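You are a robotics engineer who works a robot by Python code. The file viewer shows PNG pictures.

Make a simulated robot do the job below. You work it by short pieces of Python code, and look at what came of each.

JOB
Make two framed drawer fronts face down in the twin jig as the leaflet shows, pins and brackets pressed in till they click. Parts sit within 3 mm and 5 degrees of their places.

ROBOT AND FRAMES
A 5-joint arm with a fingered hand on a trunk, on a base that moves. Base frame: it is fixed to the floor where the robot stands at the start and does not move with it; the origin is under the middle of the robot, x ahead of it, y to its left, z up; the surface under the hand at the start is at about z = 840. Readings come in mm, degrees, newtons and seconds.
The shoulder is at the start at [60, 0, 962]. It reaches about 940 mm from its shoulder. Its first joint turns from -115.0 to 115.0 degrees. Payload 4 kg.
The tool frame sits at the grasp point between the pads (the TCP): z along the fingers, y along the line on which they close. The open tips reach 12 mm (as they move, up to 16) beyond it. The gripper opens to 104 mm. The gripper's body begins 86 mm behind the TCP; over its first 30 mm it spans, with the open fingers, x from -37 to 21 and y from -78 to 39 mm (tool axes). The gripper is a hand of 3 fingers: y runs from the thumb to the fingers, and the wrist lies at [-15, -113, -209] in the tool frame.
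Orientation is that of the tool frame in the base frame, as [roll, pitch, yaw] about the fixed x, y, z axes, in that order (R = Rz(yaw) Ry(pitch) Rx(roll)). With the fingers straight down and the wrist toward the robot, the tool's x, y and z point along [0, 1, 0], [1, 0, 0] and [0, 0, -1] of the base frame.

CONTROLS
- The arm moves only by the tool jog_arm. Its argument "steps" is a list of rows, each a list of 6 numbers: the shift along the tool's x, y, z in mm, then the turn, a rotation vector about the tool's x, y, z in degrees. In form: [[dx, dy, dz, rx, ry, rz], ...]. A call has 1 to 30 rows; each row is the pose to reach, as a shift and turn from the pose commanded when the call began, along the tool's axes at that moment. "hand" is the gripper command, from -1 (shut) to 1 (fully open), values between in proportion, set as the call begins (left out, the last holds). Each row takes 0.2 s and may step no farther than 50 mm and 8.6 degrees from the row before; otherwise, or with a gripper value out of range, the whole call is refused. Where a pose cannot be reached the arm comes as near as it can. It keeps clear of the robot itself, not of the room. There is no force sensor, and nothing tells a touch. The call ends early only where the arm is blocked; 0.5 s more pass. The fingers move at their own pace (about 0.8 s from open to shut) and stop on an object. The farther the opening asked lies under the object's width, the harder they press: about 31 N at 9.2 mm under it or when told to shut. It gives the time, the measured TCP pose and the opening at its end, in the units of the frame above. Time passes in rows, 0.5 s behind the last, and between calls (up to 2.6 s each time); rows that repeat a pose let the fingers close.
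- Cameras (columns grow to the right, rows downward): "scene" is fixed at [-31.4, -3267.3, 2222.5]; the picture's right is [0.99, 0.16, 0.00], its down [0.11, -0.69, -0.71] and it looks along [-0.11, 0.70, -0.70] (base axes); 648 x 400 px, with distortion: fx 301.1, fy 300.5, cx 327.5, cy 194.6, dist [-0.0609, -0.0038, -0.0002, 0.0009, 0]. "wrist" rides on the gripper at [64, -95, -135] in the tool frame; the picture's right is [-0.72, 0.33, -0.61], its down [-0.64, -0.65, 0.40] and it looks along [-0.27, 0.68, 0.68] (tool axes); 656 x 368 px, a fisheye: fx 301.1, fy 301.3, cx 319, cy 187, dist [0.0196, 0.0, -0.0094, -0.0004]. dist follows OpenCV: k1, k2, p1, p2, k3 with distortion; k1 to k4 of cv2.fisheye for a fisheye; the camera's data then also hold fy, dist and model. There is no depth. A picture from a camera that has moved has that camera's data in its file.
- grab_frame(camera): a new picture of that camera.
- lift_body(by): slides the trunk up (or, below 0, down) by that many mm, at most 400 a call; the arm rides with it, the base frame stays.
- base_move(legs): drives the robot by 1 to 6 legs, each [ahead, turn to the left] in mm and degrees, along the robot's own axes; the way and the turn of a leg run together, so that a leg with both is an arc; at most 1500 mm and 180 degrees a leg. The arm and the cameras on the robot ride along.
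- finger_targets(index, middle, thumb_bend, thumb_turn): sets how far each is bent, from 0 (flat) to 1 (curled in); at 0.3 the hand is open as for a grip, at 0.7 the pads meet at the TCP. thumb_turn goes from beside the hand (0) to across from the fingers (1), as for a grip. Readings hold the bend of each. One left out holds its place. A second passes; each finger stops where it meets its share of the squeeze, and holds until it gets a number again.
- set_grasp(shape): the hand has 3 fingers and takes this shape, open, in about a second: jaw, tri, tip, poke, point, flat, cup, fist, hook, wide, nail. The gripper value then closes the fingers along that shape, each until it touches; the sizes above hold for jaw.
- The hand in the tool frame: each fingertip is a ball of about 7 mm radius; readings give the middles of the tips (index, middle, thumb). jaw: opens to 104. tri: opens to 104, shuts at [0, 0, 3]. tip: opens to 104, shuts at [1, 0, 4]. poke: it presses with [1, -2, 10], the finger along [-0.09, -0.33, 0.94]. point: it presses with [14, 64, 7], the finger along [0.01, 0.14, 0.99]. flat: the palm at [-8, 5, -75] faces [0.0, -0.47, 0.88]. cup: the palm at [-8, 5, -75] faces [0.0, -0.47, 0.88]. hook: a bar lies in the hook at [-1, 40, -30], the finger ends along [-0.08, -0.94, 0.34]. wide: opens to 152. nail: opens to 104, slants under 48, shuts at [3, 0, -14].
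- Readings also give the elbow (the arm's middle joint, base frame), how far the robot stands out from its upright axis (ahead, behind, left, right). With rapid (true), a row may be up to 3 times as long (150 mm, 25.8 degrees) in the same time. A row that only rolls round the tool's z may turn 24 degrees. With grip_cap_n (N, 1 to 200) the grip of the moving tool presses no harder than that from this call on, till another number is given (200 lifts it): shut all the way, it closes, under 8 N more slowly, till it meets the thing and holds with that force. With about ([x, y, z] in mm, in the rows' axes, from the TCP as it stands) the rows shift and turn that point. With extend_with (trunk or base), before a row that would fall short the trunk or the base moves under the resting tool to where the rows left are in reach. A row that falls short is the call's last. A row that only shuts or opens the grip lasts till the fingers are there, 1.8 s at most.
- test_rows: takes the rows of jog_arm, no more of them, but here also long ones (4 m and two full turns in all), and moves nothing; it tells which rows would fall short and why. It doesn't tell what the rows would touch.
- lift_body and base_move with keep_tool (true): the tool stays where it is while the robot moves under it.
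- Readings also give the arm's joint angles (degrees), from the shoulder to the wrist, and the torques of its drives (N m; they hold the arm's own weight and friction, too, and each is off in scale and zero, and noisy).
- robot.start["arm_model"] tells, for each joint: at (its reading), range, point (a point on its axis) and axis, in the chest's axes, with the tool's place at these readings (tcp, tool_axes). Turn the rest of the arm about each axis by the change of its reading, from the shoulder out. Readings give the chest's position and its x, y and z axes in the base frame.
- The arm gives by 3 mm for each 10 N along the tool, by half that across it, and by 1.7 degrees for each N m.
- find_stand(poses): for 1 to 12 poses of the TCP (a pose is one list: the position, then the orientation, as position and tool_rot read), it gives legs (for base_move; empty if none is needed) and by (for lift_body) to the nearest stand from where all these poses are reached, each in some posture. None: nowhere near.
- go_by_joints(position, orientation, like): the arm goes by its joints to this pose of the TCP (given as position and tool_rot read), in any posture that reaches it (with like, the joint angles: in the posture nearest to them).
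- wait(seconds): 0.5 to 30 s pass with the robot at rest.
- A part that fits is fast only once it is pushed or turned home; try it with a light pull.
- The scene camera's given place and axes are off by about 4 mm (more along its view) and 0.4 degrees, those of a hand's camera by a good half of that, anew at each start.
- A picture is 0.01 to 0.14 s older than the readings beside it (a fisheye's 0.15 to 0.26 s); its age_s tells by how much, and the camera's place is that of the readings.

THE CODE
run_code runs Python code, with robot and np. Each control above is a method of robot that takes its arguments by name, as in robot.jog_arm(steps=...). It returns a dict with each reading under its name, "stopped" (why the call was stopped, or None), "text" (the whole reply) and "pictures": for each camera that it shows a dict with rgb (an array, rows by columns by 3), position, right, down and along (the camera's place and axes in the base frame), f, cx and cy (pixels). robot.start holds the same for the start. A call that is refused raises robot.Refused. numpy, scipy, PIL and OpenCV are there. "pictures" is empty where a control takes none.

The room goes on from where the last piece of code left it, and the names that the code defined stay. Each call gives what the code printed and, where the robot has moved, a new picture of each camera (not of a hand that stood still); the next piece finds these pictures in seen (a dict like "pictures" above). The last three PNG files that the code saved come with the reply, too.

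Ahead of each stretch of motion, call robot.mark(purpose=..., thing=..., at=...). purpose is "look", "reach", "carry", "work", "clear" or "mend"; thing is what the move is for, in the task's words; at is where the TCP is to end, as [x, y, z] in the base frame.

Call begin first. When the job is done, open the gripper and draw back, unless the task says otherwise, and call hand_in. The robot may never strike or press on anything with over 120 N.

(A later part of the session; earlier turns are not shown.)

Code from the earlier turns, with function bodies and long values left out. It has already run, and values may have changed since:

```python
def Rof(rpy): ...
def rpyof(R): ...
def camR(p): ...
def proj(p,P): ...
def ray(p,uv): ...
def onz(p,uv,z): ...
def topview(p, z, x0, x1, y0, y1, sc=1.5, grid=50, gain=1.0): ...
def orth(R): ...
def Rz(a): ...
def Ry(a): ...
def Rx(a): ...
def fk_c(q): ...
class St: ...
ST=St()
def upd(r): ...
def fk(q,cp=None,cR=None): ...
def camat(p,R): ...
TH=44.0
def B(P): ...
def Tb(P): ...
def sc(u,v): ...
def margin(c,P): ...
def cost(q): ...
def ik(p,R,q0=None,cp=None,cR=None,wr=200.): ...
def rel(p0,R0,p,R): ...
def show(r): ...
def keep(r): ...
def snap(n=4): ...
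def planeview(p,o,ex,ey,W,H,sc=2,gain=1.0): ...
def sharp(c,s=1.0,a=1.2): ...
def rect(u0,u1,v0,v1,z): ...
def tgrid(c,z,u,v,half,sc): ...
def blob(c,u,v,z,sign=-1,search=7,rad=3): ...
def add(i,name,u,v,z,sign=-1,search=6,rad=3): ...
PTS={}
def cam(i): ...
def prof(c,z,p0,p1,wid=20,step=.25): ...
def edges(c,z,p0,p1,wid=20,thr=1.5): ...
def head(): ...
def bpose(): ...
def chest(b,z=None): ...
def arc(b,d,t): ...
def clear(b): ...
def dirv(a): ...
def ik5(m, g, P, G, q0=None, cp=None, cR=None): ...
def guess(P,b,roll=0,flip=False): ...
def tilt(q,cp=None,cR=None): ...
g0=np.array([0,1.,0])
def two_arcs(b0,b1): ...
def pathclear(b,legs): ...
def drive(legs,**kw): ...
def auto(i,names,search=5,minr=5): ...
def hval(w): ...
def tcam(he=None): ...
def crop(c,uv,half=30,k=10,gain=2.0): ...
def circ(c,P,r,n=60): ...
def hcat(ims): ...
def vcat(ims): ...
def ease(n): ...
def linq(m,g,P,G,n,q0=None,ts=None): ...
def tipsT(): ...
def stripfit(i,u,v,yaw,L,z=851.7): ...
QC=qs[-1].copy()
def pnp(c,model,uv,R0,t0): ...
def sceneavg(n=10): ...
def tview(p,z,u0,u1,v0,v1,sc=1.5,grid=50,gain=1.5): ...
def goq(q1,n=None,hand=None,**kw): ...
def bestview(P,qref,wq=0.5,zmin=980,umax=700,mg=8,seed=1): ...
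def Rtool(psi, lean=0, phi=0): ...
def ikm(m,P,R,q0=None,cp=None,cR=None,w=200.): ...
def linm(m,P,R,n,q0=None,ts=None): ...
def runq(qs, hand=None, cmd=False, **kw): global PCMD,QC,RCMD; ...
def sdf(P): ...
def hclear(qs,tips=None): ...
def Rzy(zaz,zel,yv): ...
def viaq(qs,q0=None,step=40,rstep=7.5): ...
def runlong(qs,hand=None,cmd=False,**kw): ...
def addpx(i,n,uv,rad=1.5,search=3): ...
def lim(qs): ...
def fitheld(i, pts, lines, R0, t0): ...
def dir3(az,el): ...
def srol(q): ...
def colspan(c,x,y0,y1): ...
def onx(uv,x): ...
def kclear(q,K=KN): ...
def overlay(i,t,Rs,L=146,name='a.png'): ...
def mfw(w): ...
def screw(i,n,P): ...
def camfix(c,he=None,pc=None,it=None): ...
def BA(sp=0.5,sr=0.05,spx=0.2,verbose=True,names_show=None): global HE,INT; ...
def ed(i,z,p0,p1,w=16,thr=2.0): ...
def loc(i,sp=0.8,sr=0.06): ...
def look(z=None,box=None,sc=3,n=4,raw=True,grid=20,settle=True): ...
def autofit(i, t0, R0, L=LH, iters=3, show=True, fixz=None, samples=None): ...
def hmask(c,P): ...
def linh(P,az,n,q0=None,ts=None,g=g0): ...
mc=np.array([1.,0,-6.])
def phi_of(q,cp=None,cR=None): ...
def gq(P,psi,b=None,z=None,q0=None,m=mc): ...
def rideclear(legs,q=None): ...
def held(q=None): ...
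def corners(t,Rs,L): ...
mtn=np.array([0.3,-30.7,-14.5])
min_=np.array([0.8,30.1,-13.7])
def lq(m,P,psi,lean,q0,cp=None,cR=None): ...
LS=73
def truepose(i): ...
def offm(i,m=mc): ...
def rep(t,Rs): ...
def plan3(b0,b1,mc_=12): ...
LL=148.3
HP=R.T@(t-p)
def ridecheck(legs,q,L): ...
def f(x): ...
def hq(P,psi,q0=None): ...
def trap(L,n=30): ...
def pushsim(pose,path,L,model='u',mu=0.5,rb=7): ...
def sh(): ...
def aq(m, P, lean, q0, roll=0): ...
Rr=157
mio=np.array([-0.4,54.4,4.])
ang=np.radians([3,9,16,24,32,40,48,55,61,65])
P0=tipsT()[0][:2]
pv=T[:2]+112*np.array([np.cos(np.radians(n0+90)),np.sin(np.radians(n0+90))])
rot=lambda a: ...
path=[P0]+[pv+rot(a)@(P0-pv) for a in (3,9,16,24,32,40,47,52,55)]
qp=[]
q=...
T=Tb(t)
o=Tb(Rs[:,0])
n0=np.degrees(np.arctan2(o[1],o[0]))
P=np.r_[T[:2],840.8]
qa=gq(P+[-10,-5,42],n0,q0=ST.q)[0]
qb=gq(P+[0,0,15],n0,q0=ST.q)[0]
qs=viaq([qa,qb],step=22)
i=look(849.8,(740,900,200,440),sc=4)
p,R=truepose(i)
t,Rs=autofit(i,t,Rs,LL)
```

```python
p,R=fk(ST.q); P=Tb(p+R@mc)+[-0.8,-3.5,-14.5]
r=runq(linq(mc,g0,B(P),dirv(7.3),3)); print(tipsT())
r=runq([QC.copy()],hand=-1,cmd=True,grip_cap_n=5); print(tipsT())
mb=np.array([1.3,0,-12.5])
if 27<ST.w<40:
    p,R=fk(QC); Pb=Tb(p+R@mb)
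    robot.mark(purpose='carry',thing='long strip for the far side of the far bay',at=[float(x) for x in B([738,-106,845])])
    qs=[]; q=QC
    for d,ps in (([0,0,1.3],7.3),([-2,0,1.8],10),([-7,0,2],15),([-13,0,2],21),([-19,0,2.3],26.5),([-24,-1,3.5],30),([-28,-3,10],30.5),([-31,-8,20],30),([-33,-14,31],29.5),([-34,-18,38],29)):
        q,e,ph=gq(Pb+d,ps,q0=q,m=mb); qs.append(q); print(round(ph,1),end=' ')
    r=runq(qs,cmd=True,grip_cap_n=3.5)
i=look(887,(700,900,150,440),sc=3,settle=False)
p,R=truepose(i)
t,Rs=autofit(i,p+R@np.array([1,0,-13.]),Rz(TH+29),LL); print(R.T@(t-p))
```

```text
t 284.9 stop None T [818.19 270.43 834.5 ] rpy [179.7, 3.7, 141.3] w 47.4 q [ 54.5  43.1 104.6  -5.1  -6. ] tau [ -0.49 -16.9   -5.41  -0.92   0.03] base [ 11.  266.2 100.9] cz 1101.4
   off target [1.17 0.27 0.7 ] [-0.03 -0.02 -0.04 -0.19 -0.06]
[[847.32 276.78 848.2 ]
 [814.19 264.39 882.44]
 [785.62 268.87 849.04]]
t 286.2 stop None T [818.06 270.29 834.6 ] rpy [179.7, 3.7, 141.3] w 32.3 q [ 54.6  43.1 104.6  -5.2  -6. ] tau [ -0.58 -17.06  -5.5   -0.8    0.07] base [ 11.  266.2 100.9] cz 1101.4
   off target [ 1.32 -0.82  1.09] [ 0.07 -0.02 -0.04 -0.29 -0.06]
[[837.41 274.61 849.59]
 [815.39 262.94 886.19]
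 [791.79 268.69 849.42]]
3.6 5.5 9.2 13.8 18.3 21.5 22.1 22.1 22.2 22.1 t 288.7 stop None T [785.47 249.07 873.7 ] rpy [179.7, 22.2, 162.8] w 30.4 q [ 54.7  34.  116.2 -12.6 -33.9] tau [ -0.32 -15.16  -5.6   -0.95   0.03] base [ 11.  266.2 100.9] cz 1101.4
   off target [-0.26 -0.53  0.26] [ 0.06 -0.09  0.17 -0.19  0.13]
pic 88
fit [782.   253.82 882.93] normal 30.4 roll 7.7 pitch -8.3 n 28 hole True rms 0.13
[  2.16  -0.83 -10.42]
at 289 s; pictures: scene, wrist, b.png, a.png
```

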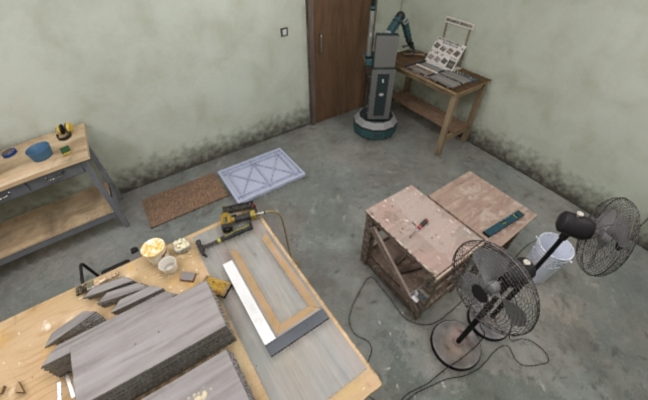

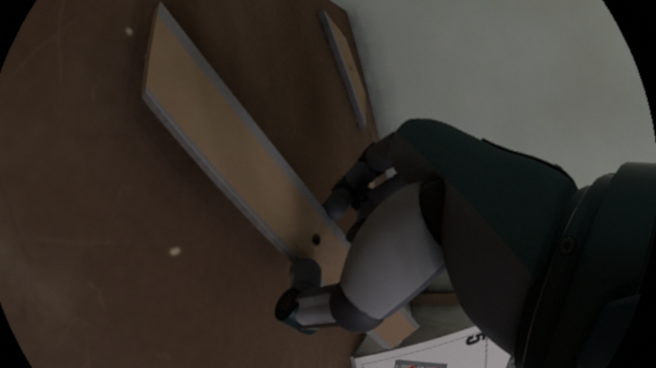

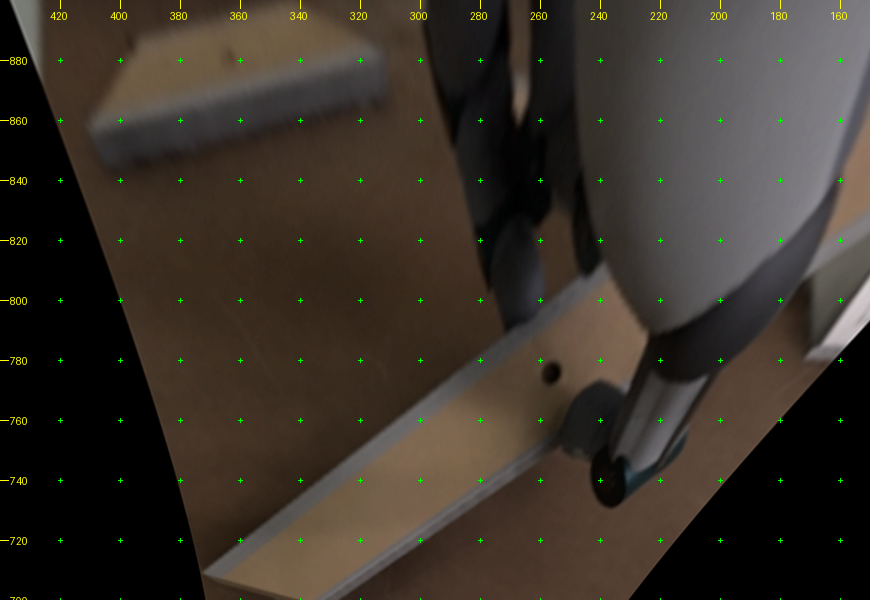

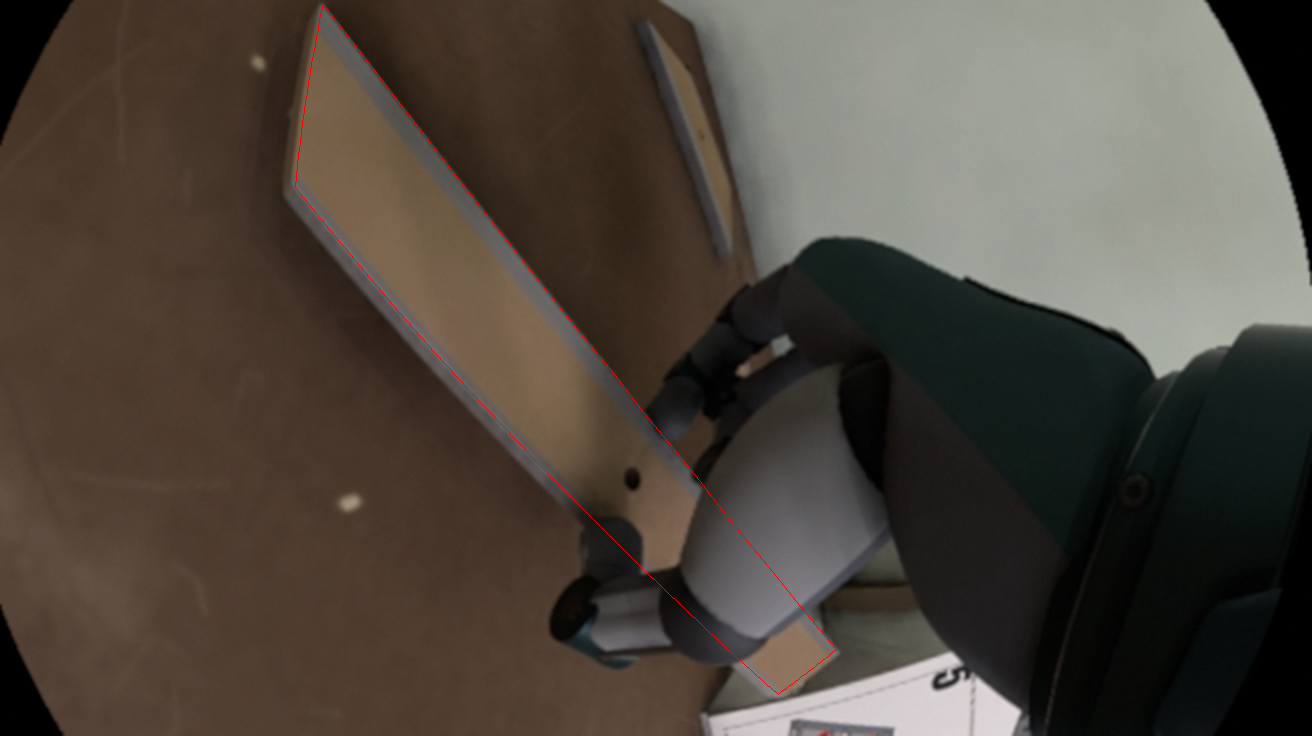

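```python
HP=R.T@(t-p); HR=R.T@Rs
qv=hq([745,130,915],14.5); qv2=hq([735,0,922],2); qd=hq([736,-106,912],-10); print(qv,qv2,qd)
qs=viaq([qv[0],qv2[0],qd[0]],step=40)
for q in qs: print(Tb(held(q)[0]),corners(*held(q),LL)[:,2].min().round(1),sdf(B(corners(*held(q),LL))).min().round())
r=runq(qs)
i=look(861.3,(590,830,-270,90),sc=3,settle=False)
auto(i,['mL','fL'])
t0,R0=held(); rep(t0,R0)
t,Rs=autofit(i,t0,R0,LL); p,R=truepose(i); print(R.T@(t-p),corners(t,Rs,LL))
```

```text
(array([ 68.06,  26.71, 121.29,  -9.82, -32.58]), np.float64(2.2737367544323206e-13), np.float64(21.03186388960006)) (array([ 81.34,  29.15, 115.25,  -6.55, -33.63]), np.float64(1.1368683772161603e-13), np.float64(21.813810893770125)) (array([ 90.57,  36.67, 102.91,  -0.6 , -29.93]), np.float64(4.547473508864641e-13), np.float64(19.108225398943343))
[774.77 237.04 888.64] 861.5 11.0
[764.67 203.76 901.3 ] 874.9 31.0
[755.48 169.38 911.37] 885.4 45.0
[746.09 133.89 915.15] 889.8 49.0
[739.23  97.59 914.89] 889.8 49.0
[737.32  60.65 917.23] 891.3 51.0
[736.4   23.7  920.34] 893.5 53.0
[734.15 -13.31 922.38] 895.4 41.0
[734.02 -50.53 920.3 ] 895.0 35.0
[735.37 -87.55 915.15] 892.2 33.0
[ 736. -106.  912.] 890.4 32.0
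t 291.3 stop None T [ 739.44 -111.99  905.9 ] rpy [-180.0, 19.1, 124.1] w 31.8 q [ 90.5  36.7 102.4  -0.1 -30. ] tau [ -0.49 -16.91  -6.38  -0.97   0.04] base [ 11.  266.2 100.9] cz 1101.4
   off target [ 2.16 -0.66  1.87] [-0.07  0.03 -0.51  0.5  -0.07]
pic 89
fL weak 0.29732513

pose [ 738.15 -106.65  913.87] normal -8.7 roll 7.4 pitch -5.3
fit [ 740.83 -109.32  913.95] normal -8.4 roll 8.6 pitch -6.4 n 28 hole True rms 0.16
[ 1.21  0.66 -8.61] [[ 783.61   32.28  891.17]
 [ 742.57    2.18  889.84]
 [ 706.23 -218.03  915.01]
 [ 735.62 -258.52  924.41]]
at 291 s; pictures: scene, wrist, b.png, a.png
```

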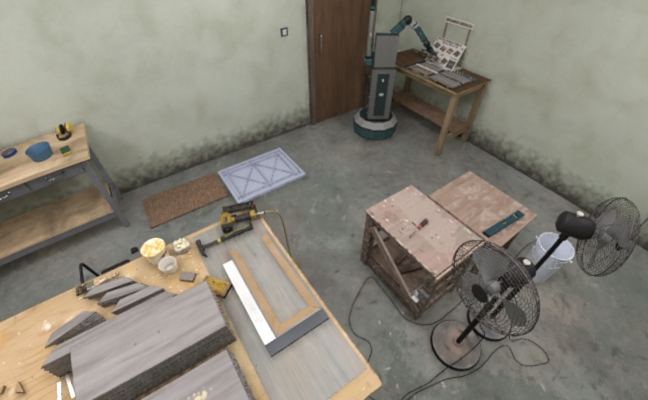

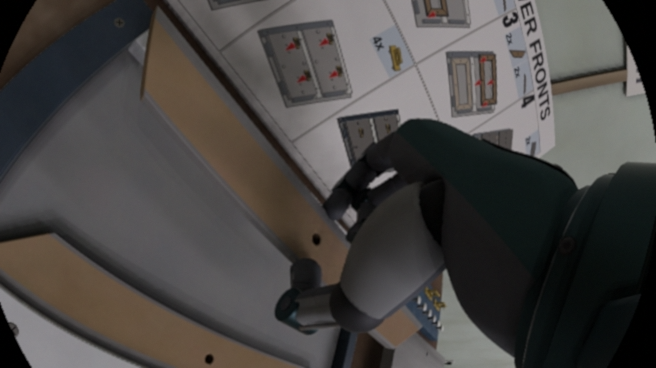

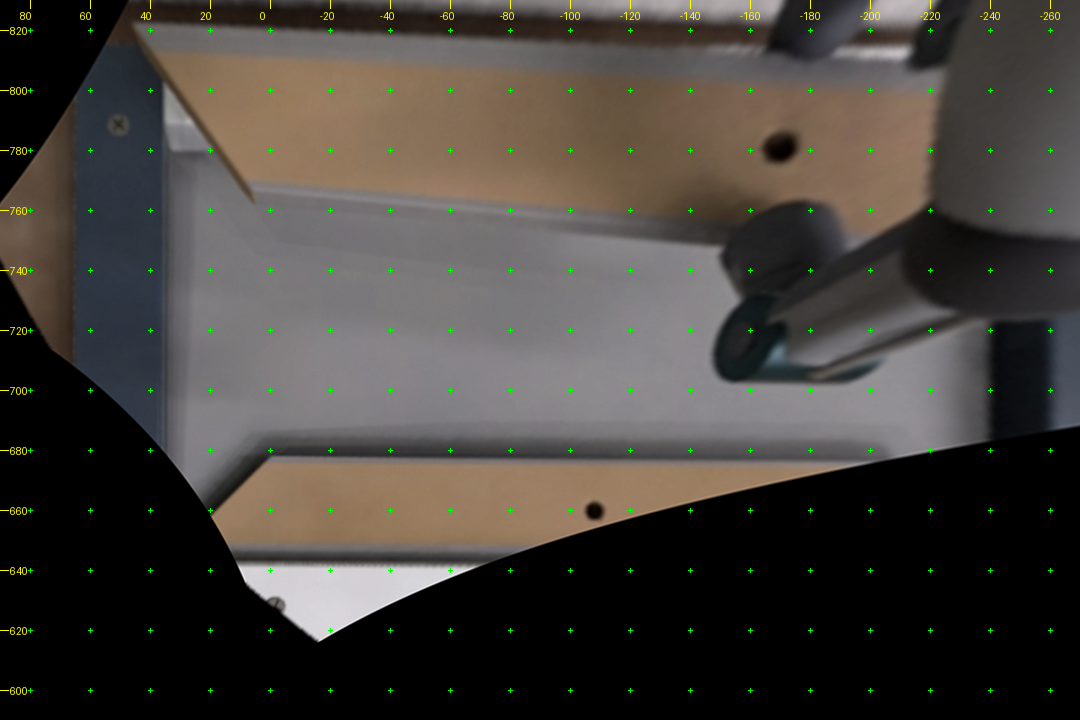

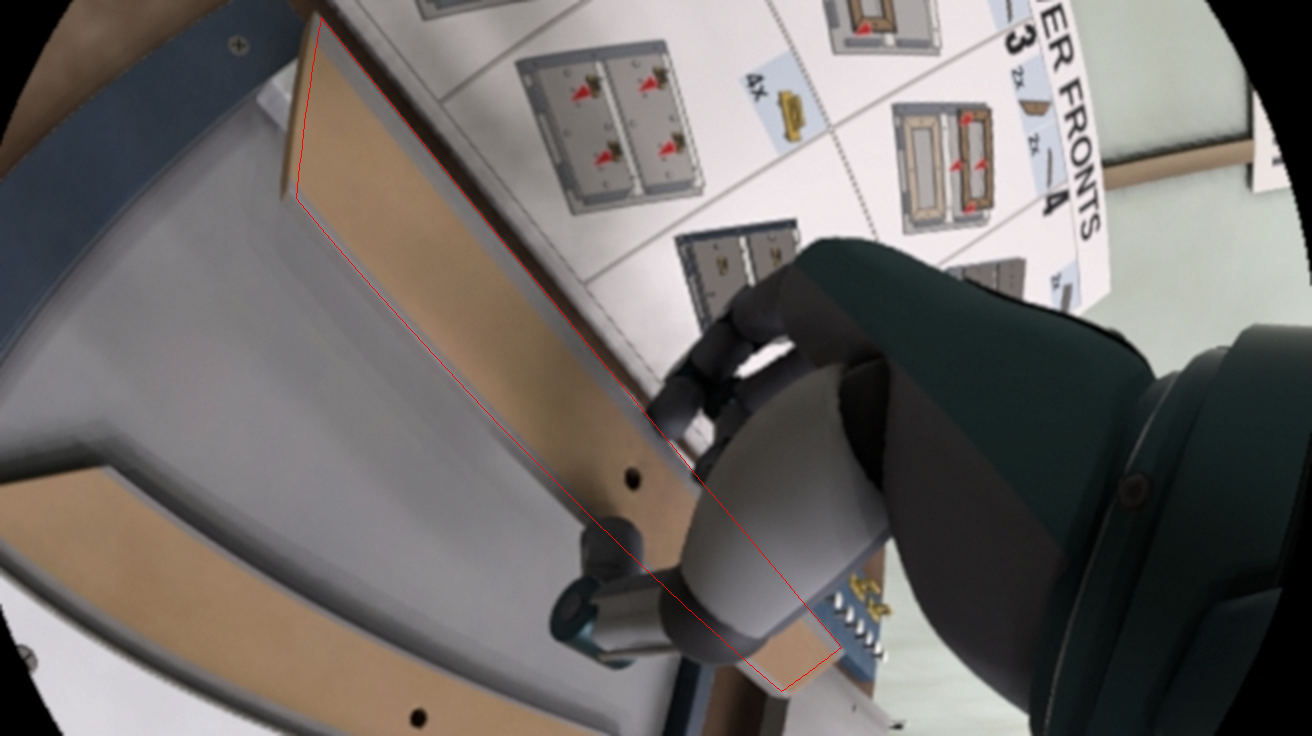

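```python
HP=np.array([1.7,0,-9.6]); HR=R.T@Rs
qs=linq(HP,g0,B([734,-103.6,874]),dirv(-10.5),4)
print(corners(*held(qs[-1]),LL))
r=runq(qs)
i=look(861.3,(590,830,-270,90),sc=3)
screw(i,'sc3',PTS['sc3']); auto(i,['mL','fL']); loc(i)
t0,R0=held(); rep(t0,R0)
t,Rs=autofit(i,t0,R0,LL); p,R=truepose(i); print(R.T@(t-p),corners(t,Rs,LL))
```

```text
[[ 778.34   37.74  852.65]
 [ 736.98    8.09  850.94]
 [ 698.23 -211.94  873.96]
 [ 727.16 -252.83  883.05]]
t 292.5 stop None T [ 732.93 -108.07  864.8 ] rpy [179.8, 18.8, 123.7] w 31.9 q [ 90.5  40.7 103.9  -5.7 -29.4] tau [ -0.47 -16.62  -6.39  -0.94   0.05] base [ 11.  266.2 100.9] cz 1101.4
   off target [-1.12  0.47 -1.16] [ 0.01 -0.01  0.47 -0.74 -0.24]
pic 90
fL [0.48 0.43] 29.2 | 
loc [ 0.15 -0.42 -0.2  -0.01  0.   -0.01] res 0.02 1
pose [ 732.51 -102.95  872.62] normal -8.9 roll 8.7 pitch -6.1
fit [ 735.36 -106.51  872.72] normal -8.5 roll 8.4 pitch -7.6 n 29 hole True rms 0.51
[ 0.14  1.87 -7.51] [[ 778.58   34.43  846.94]
 [ 737.41    4.48  846.41]
 [ 700.33 -215.04  876.1 ]
 [ 729.61 -255.46  886.14]]
at 293 s; pictures: scene, wrist, b.png, a.png
```

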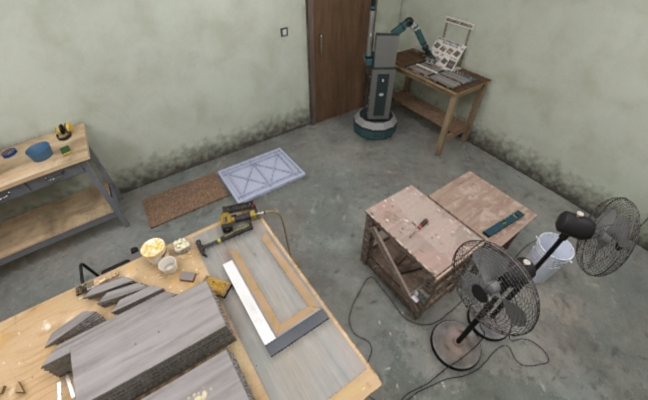

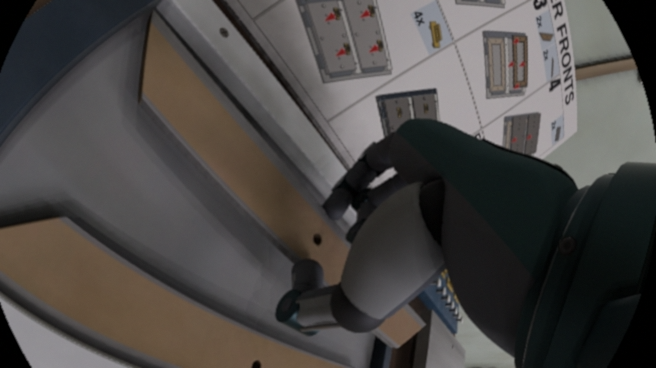

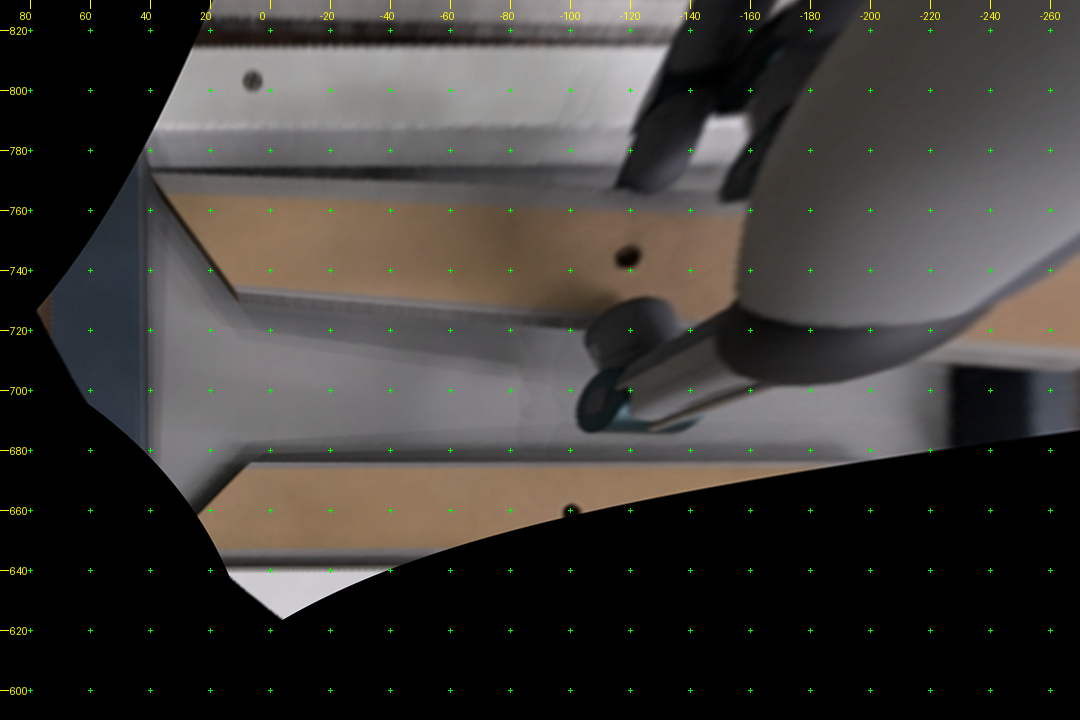

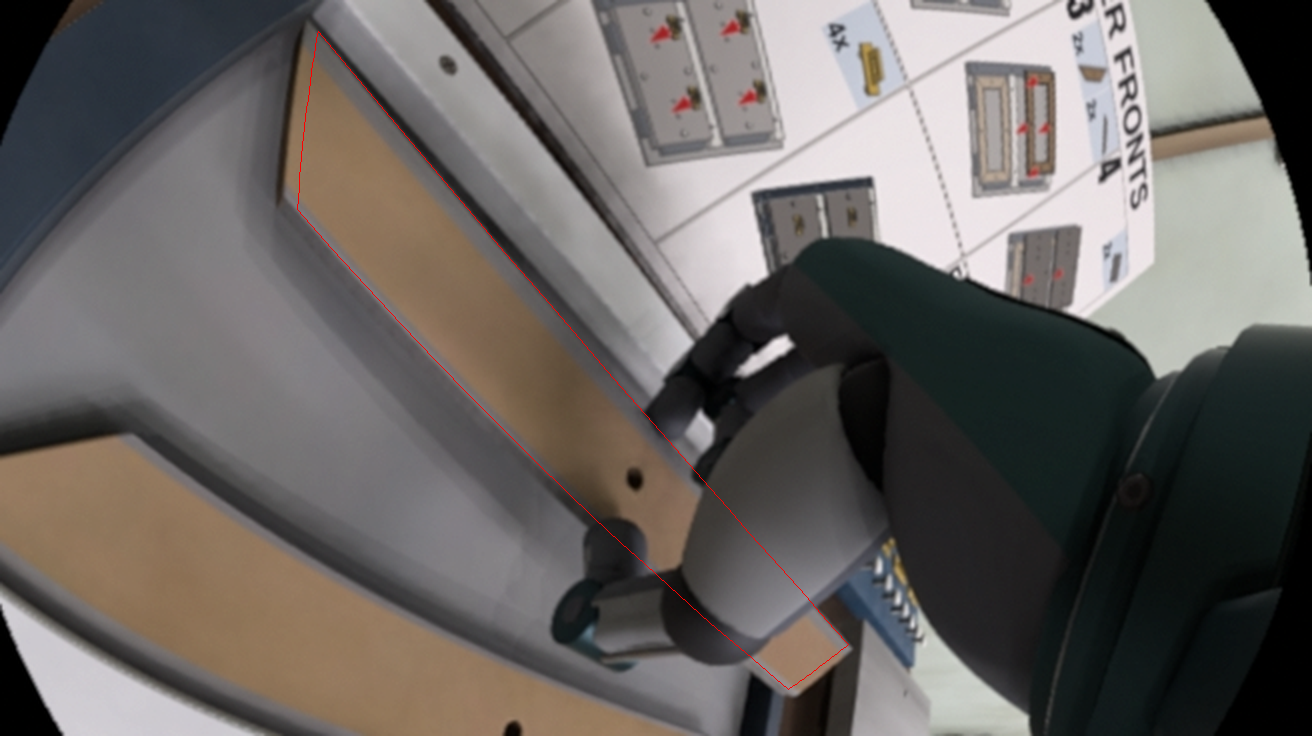

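```python
pts=[((0,0,0),(634.5,479)),((18,LL,0),(311,22)),((-18,LL-36,0),(287,202)),((18,-LL,0),(852,647)),((-18,36-LL,0),(792,694))]
t1,R1,res=fitheld(90,pts,[],Rs,t); rep(t1,R1); print(res.round(1)); print(corners(t1,R1,LL)); print(R.T@(t1-p))
overlay(90,t1,R1,LL)
```

```text
pose [ 733.29 -103.45  875.14] normal -8.5 roll 8.4 pitch -7.7
[ 0.2 -0.  -0.3  0.   0.2 -0.1  0.1  0.3 -0.2 -0.2]
[[ 776.64   37.41  849.11]
 [ 735.44    7.51  848.68]
 [ 698.12 -211.92  878.71]
 [ 727.36 -252.37  888.77]]
[  1.86  -0.71 -10.67]
at 293 s; pictures: a.png
```

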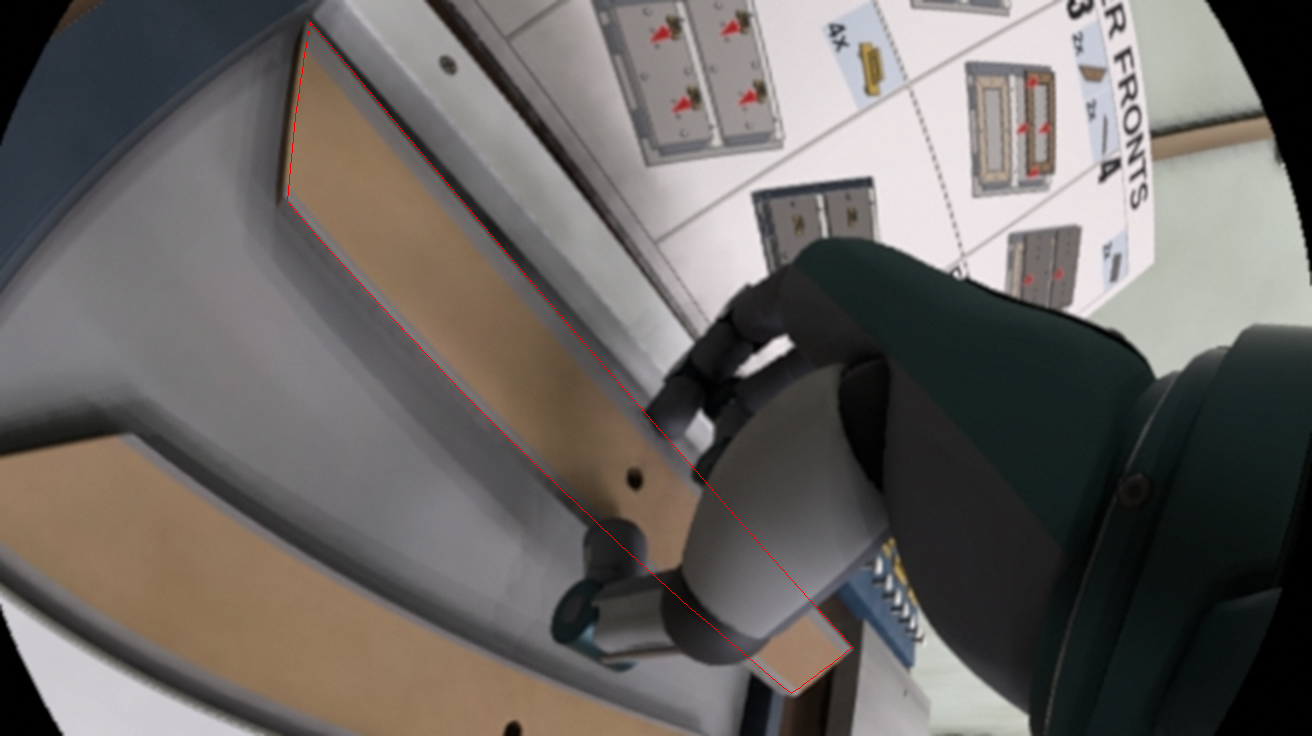

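```python
p,R=fk(ST.q); P0=Tb(p+R@mc); print(P0,tipsT())
qs=[gq(P0+d,-10.5,q0=ST.q)[0] for d in([.3,1,-2],[.8,2,-7],[1,2.3,-12],[1,2.3,-15.5],[1,2.3,-17])]
r=runq(qs)
i=look(856.5,(590,830,-270,90),sc=3)
auto(i,['fL']); loc(i)
t,Rs=autofit(i,B([734.5,-101.8,858]),Rz(TH-9.5)@Ry(-5),LL); print(corners(t,Rs,LL),tipsT())
```

```text
[ 732.19 -104.75  869.43] [[ 753.23 -105.22  877.65]
 [ 730.11  -98.32  918.  ]
 [ 708.44  -98.31  877.97]]
t 294.3 stop None T [ 735.15 -105.34  848.1 ] rpy [180.0, 18.1, 123.2] w 32.0 q [ 90.3  42.9 103.3  -6.7 -28.5] tau [ -0.92 -16.97  -5.8   -0.98   0.08] base [ 11.  266.2 100.9] cz 1101.4
   off target [-0.    0.28 -0.34] [ 0.    0.05 -0.16  0.35  0.41]
pic 91
fL [1.95 0.03] 28.4 | 
loc [-0.29 -0.44 -0.9  -0.01  0.01 -0.  ] res 0.02 1
fit [ 735.17 -103.19  856.86] normal -9.6 roll 6.8 pitch -0.5 n 27 hole True rms 0.50
[[ 778.72   39.76  848.68]
 [ 737.43   10.23  844.76]
 [ 699.73 -211.17  846.84]
 [ 728.94 -252.62  851.43]] [[ 754.61 -103.18  861.37]
 [ 731.56  -96.59  901.81]
 [ 709.89  -95.9   861.8 ]]
at 295 s; pictures: scene, wrist, b.png, a.png
```

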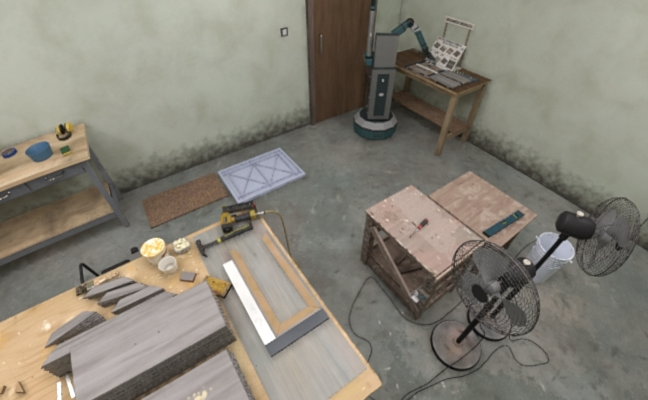

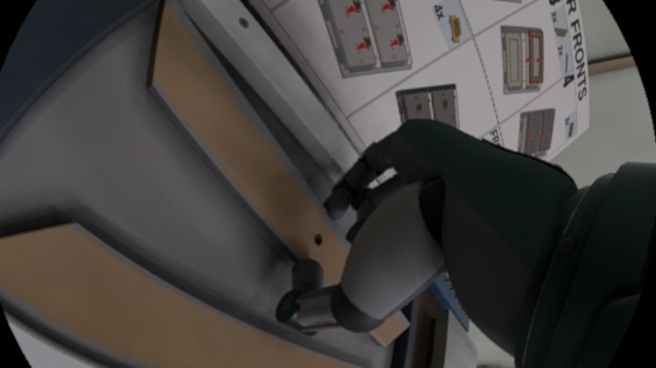

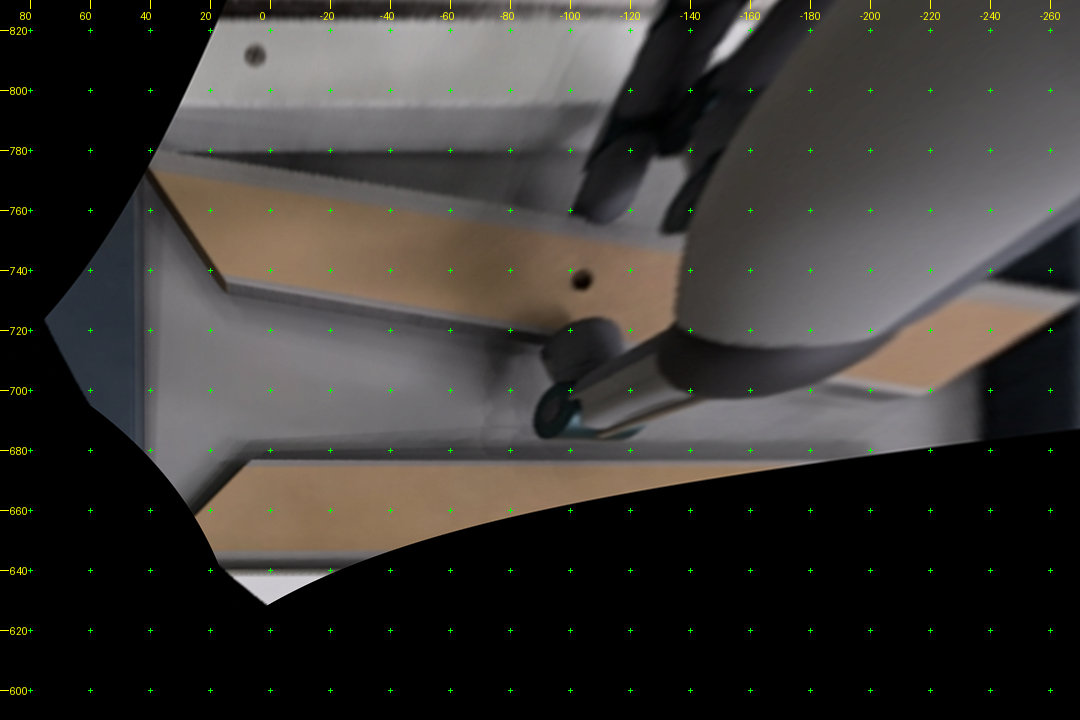

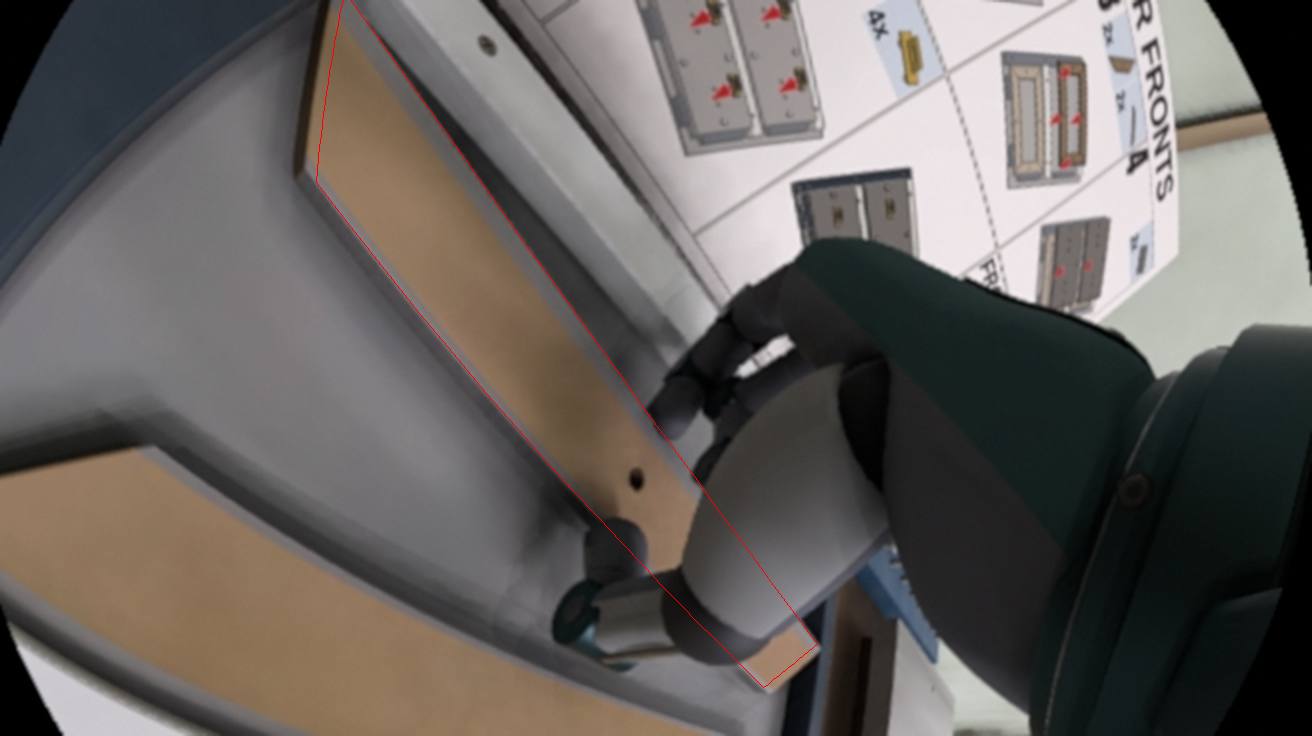

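```python
p,R=fk(ST.q); T0=Tb(p+R@mtn); print(T0)
way=[(T0+[0,0,.3],0,-10.8),(T0+[0.5,0,.3],-1,-11),([706,-97,860.3],-6,-14),([710,-99,859],-11,-17),([716,-101,858],-14,-19),([725,-102,857.8],-14,-19),([734,-102.5,857.8],-14,-19),([741,-102.5,857.8],-14,-19),([746.5,-102.3,857.8],-14,-19),([746.5,-102.3,857.8],-14,-19),([741,-102,860],-14,-19),([735,-100,872],-13,-19),([730,-92,892],-10,-19)]
qs=[];q=ST.q
for P,l,ps in way:
    q=lq(mtn,np.array(P,float),ps,l,q); qs.append(q); p,R=fk(q); print(q,round(phi_of(q),1),Tb(p+R@min_),Tb(p+R@np.array([0,-50,-22])),hclear([q],np.array([min_,[-9,-4,-47],mtn])))
```

```text
[703.8  -94.73 861.48]
[ 90.3   42.76 103.33  -6.72 -28.51] 18.1 [ 763.56 -105.9   860.87] [685.22 -89.11 869.01] [(7, 8)]
[ 90.3   42.66 103.95  -8.25 -28.24] 18.3 [ 764.03 -106.12  861.93] [685.63 -88.99 868.66] [(8, 10)]
[ 90.71  42.72 106.21 -14.98 -24.72] 17.5 [ 764.82 -111.42  865.75] [687.12 -90.25 865.48] [(7, 10)]
[ 90.99  43.21 107.81 -21.42 -20.95] 16.0 [ 767.32 -116.26  869.71] [691.08 -91.32 862.47] [(5, 10)]
[ 91.07  44.   107.86 -24.79 -18.31] 14.5 [ 772.08 -120.02  871.83] [697.15 -92.77 860.44] [(4, 10)]
[ 90.71  44.79 106.03 -23.66 -17.86] 14.1 [ 781.08 -121.01  871.64] [706.14 -93.81 860.25] [(4, 10)]
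[ 90.32  45.55 104.23 -22.52 -17.38] 13.7 [ 790.08 -121.5   871.64] [715.12 -94.36 860.26] [(3, 8)]
[ 90.    46.14 102.86 -21.65 -16.99] 13.4 [ 797.08 -121.5   871.64] [722.1  -94.4  860.27] [(3, 8)]
[ 89.74  46.6  101.78 -20.97 -16.66] 13.2 [ 802.58 -121.29  871.64] [727.59 -94.24 860.27] [(3, 8)]
[ 89.74  46.6  101.78 -20.97 -16.66] 13.2 [ 802.58 -121.29  871.64] [727.59 -94.24 860.27] [(3, 8)]
[ 89.96  45.82 102.99 -21.46 -16.94] 13.4 [ 797.08 -121.    873.84] [722.1  -93.91 862.47] [(5, 8)]
[ 90.09  43.59 104.18 -19.44 -17.17] 13.4 [ 791.3  -119.07  884.8 ] [716.14 -91.93 874.83] [(16, 8)]
[ 89.73  40.24 104.56 -13.32 -16.92] 12.6 [ 786.86 -111.25  901.68] [711.26 -84.1  895.92] [(33, 8)]
at 295 s; pictures: none, as the robot has not moved
```

```python
robot.mark(purpose='work',thing='long strip for the far side of the far bay',at=[float(x) for x in fk(qs[-4])[0]])
r=runq(qs,hand=hval(46))
i=look(856.5,(590,830,-270,90),sc=3)
screw(i,'sc3',PTS['sc3']); auto(i,['fL','mL']); loc(i)
t,Rs=autofit(i,B([769,-105.5,856.5]),Rz(TH),LL,fixz=856.5)
```

```text
t 298.5 stop None T [ 760.41 -105.82  882.3 ] rpy [169.6, 12.7, 112.9] w 44.8 q [ 89.7  40.2 104.7 -13.5 -17. ] tau [ -0.31 -15.95  -6.2   -0.9    0.08] base [ 11.  266.2 100.9] cz 1101.3
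   off target [-0.06  0.59 -0.13] [-0.03 -0.04  0.14 -0.18 -0.08]
pic 92
92 sc3 [ 0.59 -0.83] 8.1 | fL [ 0.87 -0.92] 29.0 | 
loc [-0.88  0.34 -0.3   0.01  0.03 -0.01] res 0.15 2
fit [ 770.01 -104.53  856.51] normal 0.1 roll 0.0 pitch 0.0 n 31 hole True rms 0.13
at 299 s; pictures: scene, wrist, b.png, a.png
```

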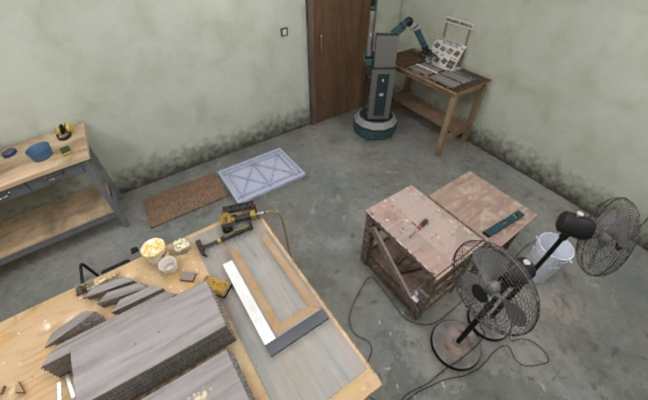

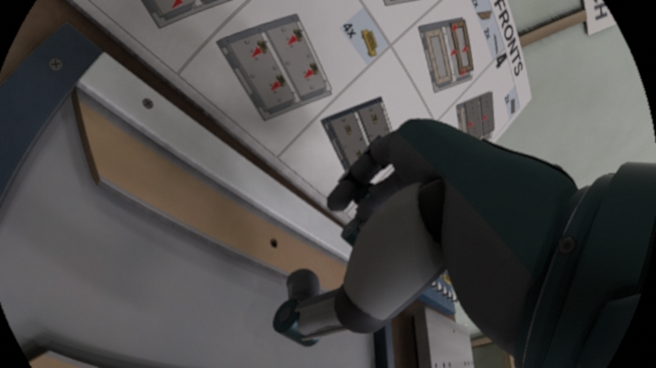

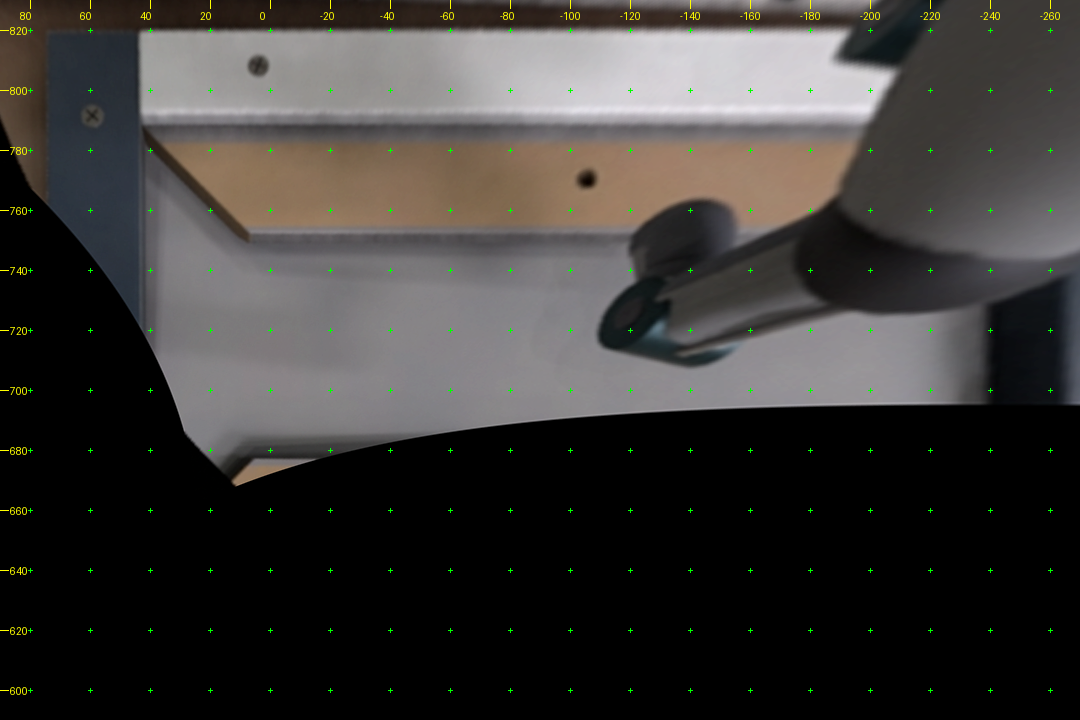

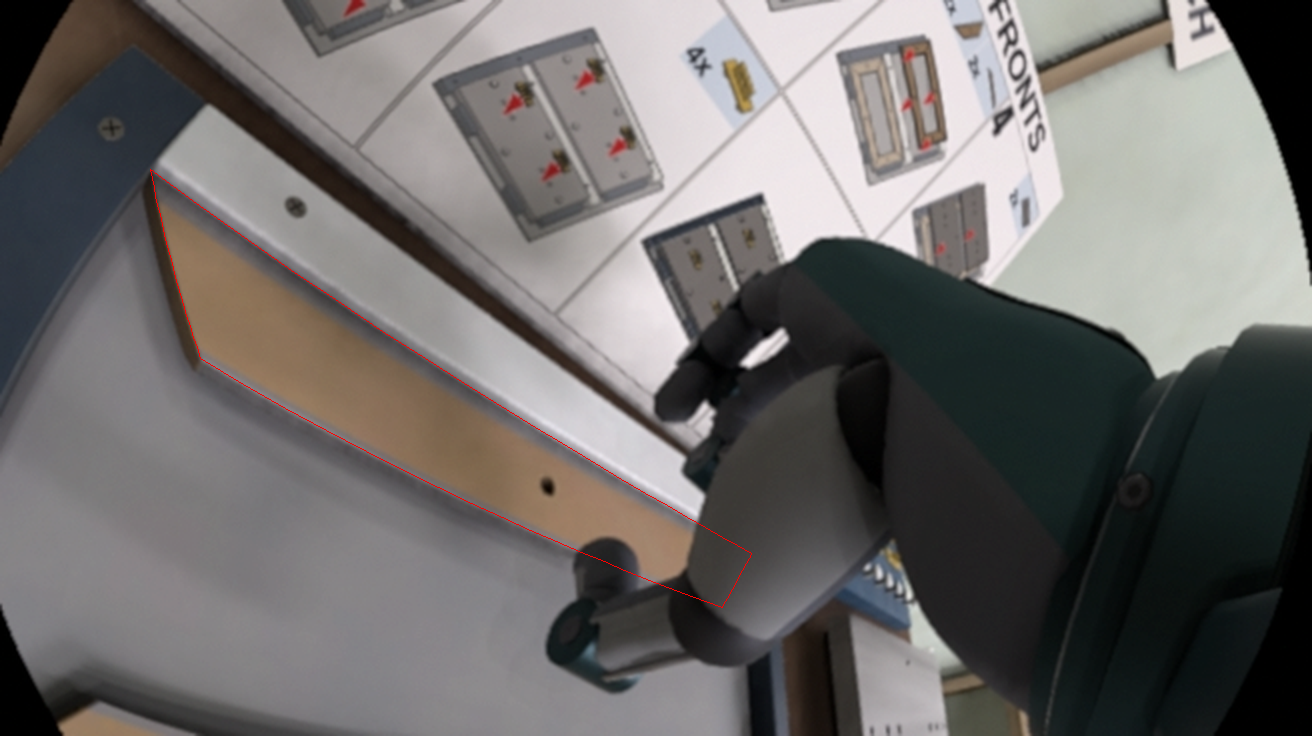

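```python
t,Rs=autofit(86,B([954,215,849.8]),Rz(TH-1),LS,fixz=849.8,show=False)
P=np.array([953,214.8,840.8])
qg=gq(P,-1,q0=np.array([60,60,65,15,0.])); print(qg)
qb=gq(P+[0,0,15],-1,q0=qg[0])[0]; qa=gq(P+[-12,0,40],-1,q0=qg[0])[0]
qv=gq([770,60,925],-16,q0=ST.q)[0]; qv2=gq([850,185,915],-4,q0=ST.q)[0]
qs=viaq([qv,qv2,qa,qb],step=45); print(hclear(qs))
robot.mark(purpose='reach',thing='short strip for the right of the far bay',at=[float(x) for x in fk(qg[0])[0]])
r=runq(qs,hand=hval(47))
i=look(849.8,(900,1030,130,320),sc=5)
print(tipsT())
p,R=truepose(i); print(Tb(p+R@mc),Tb(fk(ST.q)[0]+fk(ST.q)[1]@mc))
t,Rs=autofit(i,B([953,214.8,849.8]),Rz(TH-1),LS,fixz=849.8)
```

```text
fit [954.32 214.82 849.8 ] normal -1.9 roll 0.0 pitch 0.0 n 36 hole True rms 0.36
(array([59.65, 60.78, 67.46, 14.74, -1.96]), np.float64(1.4779288903810084e-12), np.float64(1.1703506304914155))
[(38, 8), (50, 8), (60, 8), (64, 10), (60, 7), (43, 7), (32, 7), (46, 7), (56, 2), (58, 8), (34, 8), (15, 8)]
t 301.9 stop None T [953.69 213.96 851.7 ] rpy [-179.8, 1.0, 132.7] w 46.8 q [59.6 59.3 67.6 16.3 -1.7] tau [ -0.4  -20.57  -7.02  -0.87   0.02] base [ 11.  266.2 100.9] cz 1101.4
   off target [-0.02  0.93 -0.28] [-0.05  0.13 -0.28  0.38  0.25]
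pic 93
[[983.   215.65 862.81]
 [949.49 206.61 896.36]
 [921.81 216.29 863.55]]
[953.72 214.83 856.44] [953.18 215.71 855.18]
fit [948.96 212.18 849.88] normal -2.0 roll 0.0 pitch 0.0 n 25 hole True rms 0.33
at 302 s; pictures: scene, wrist, b.png, a.png
```

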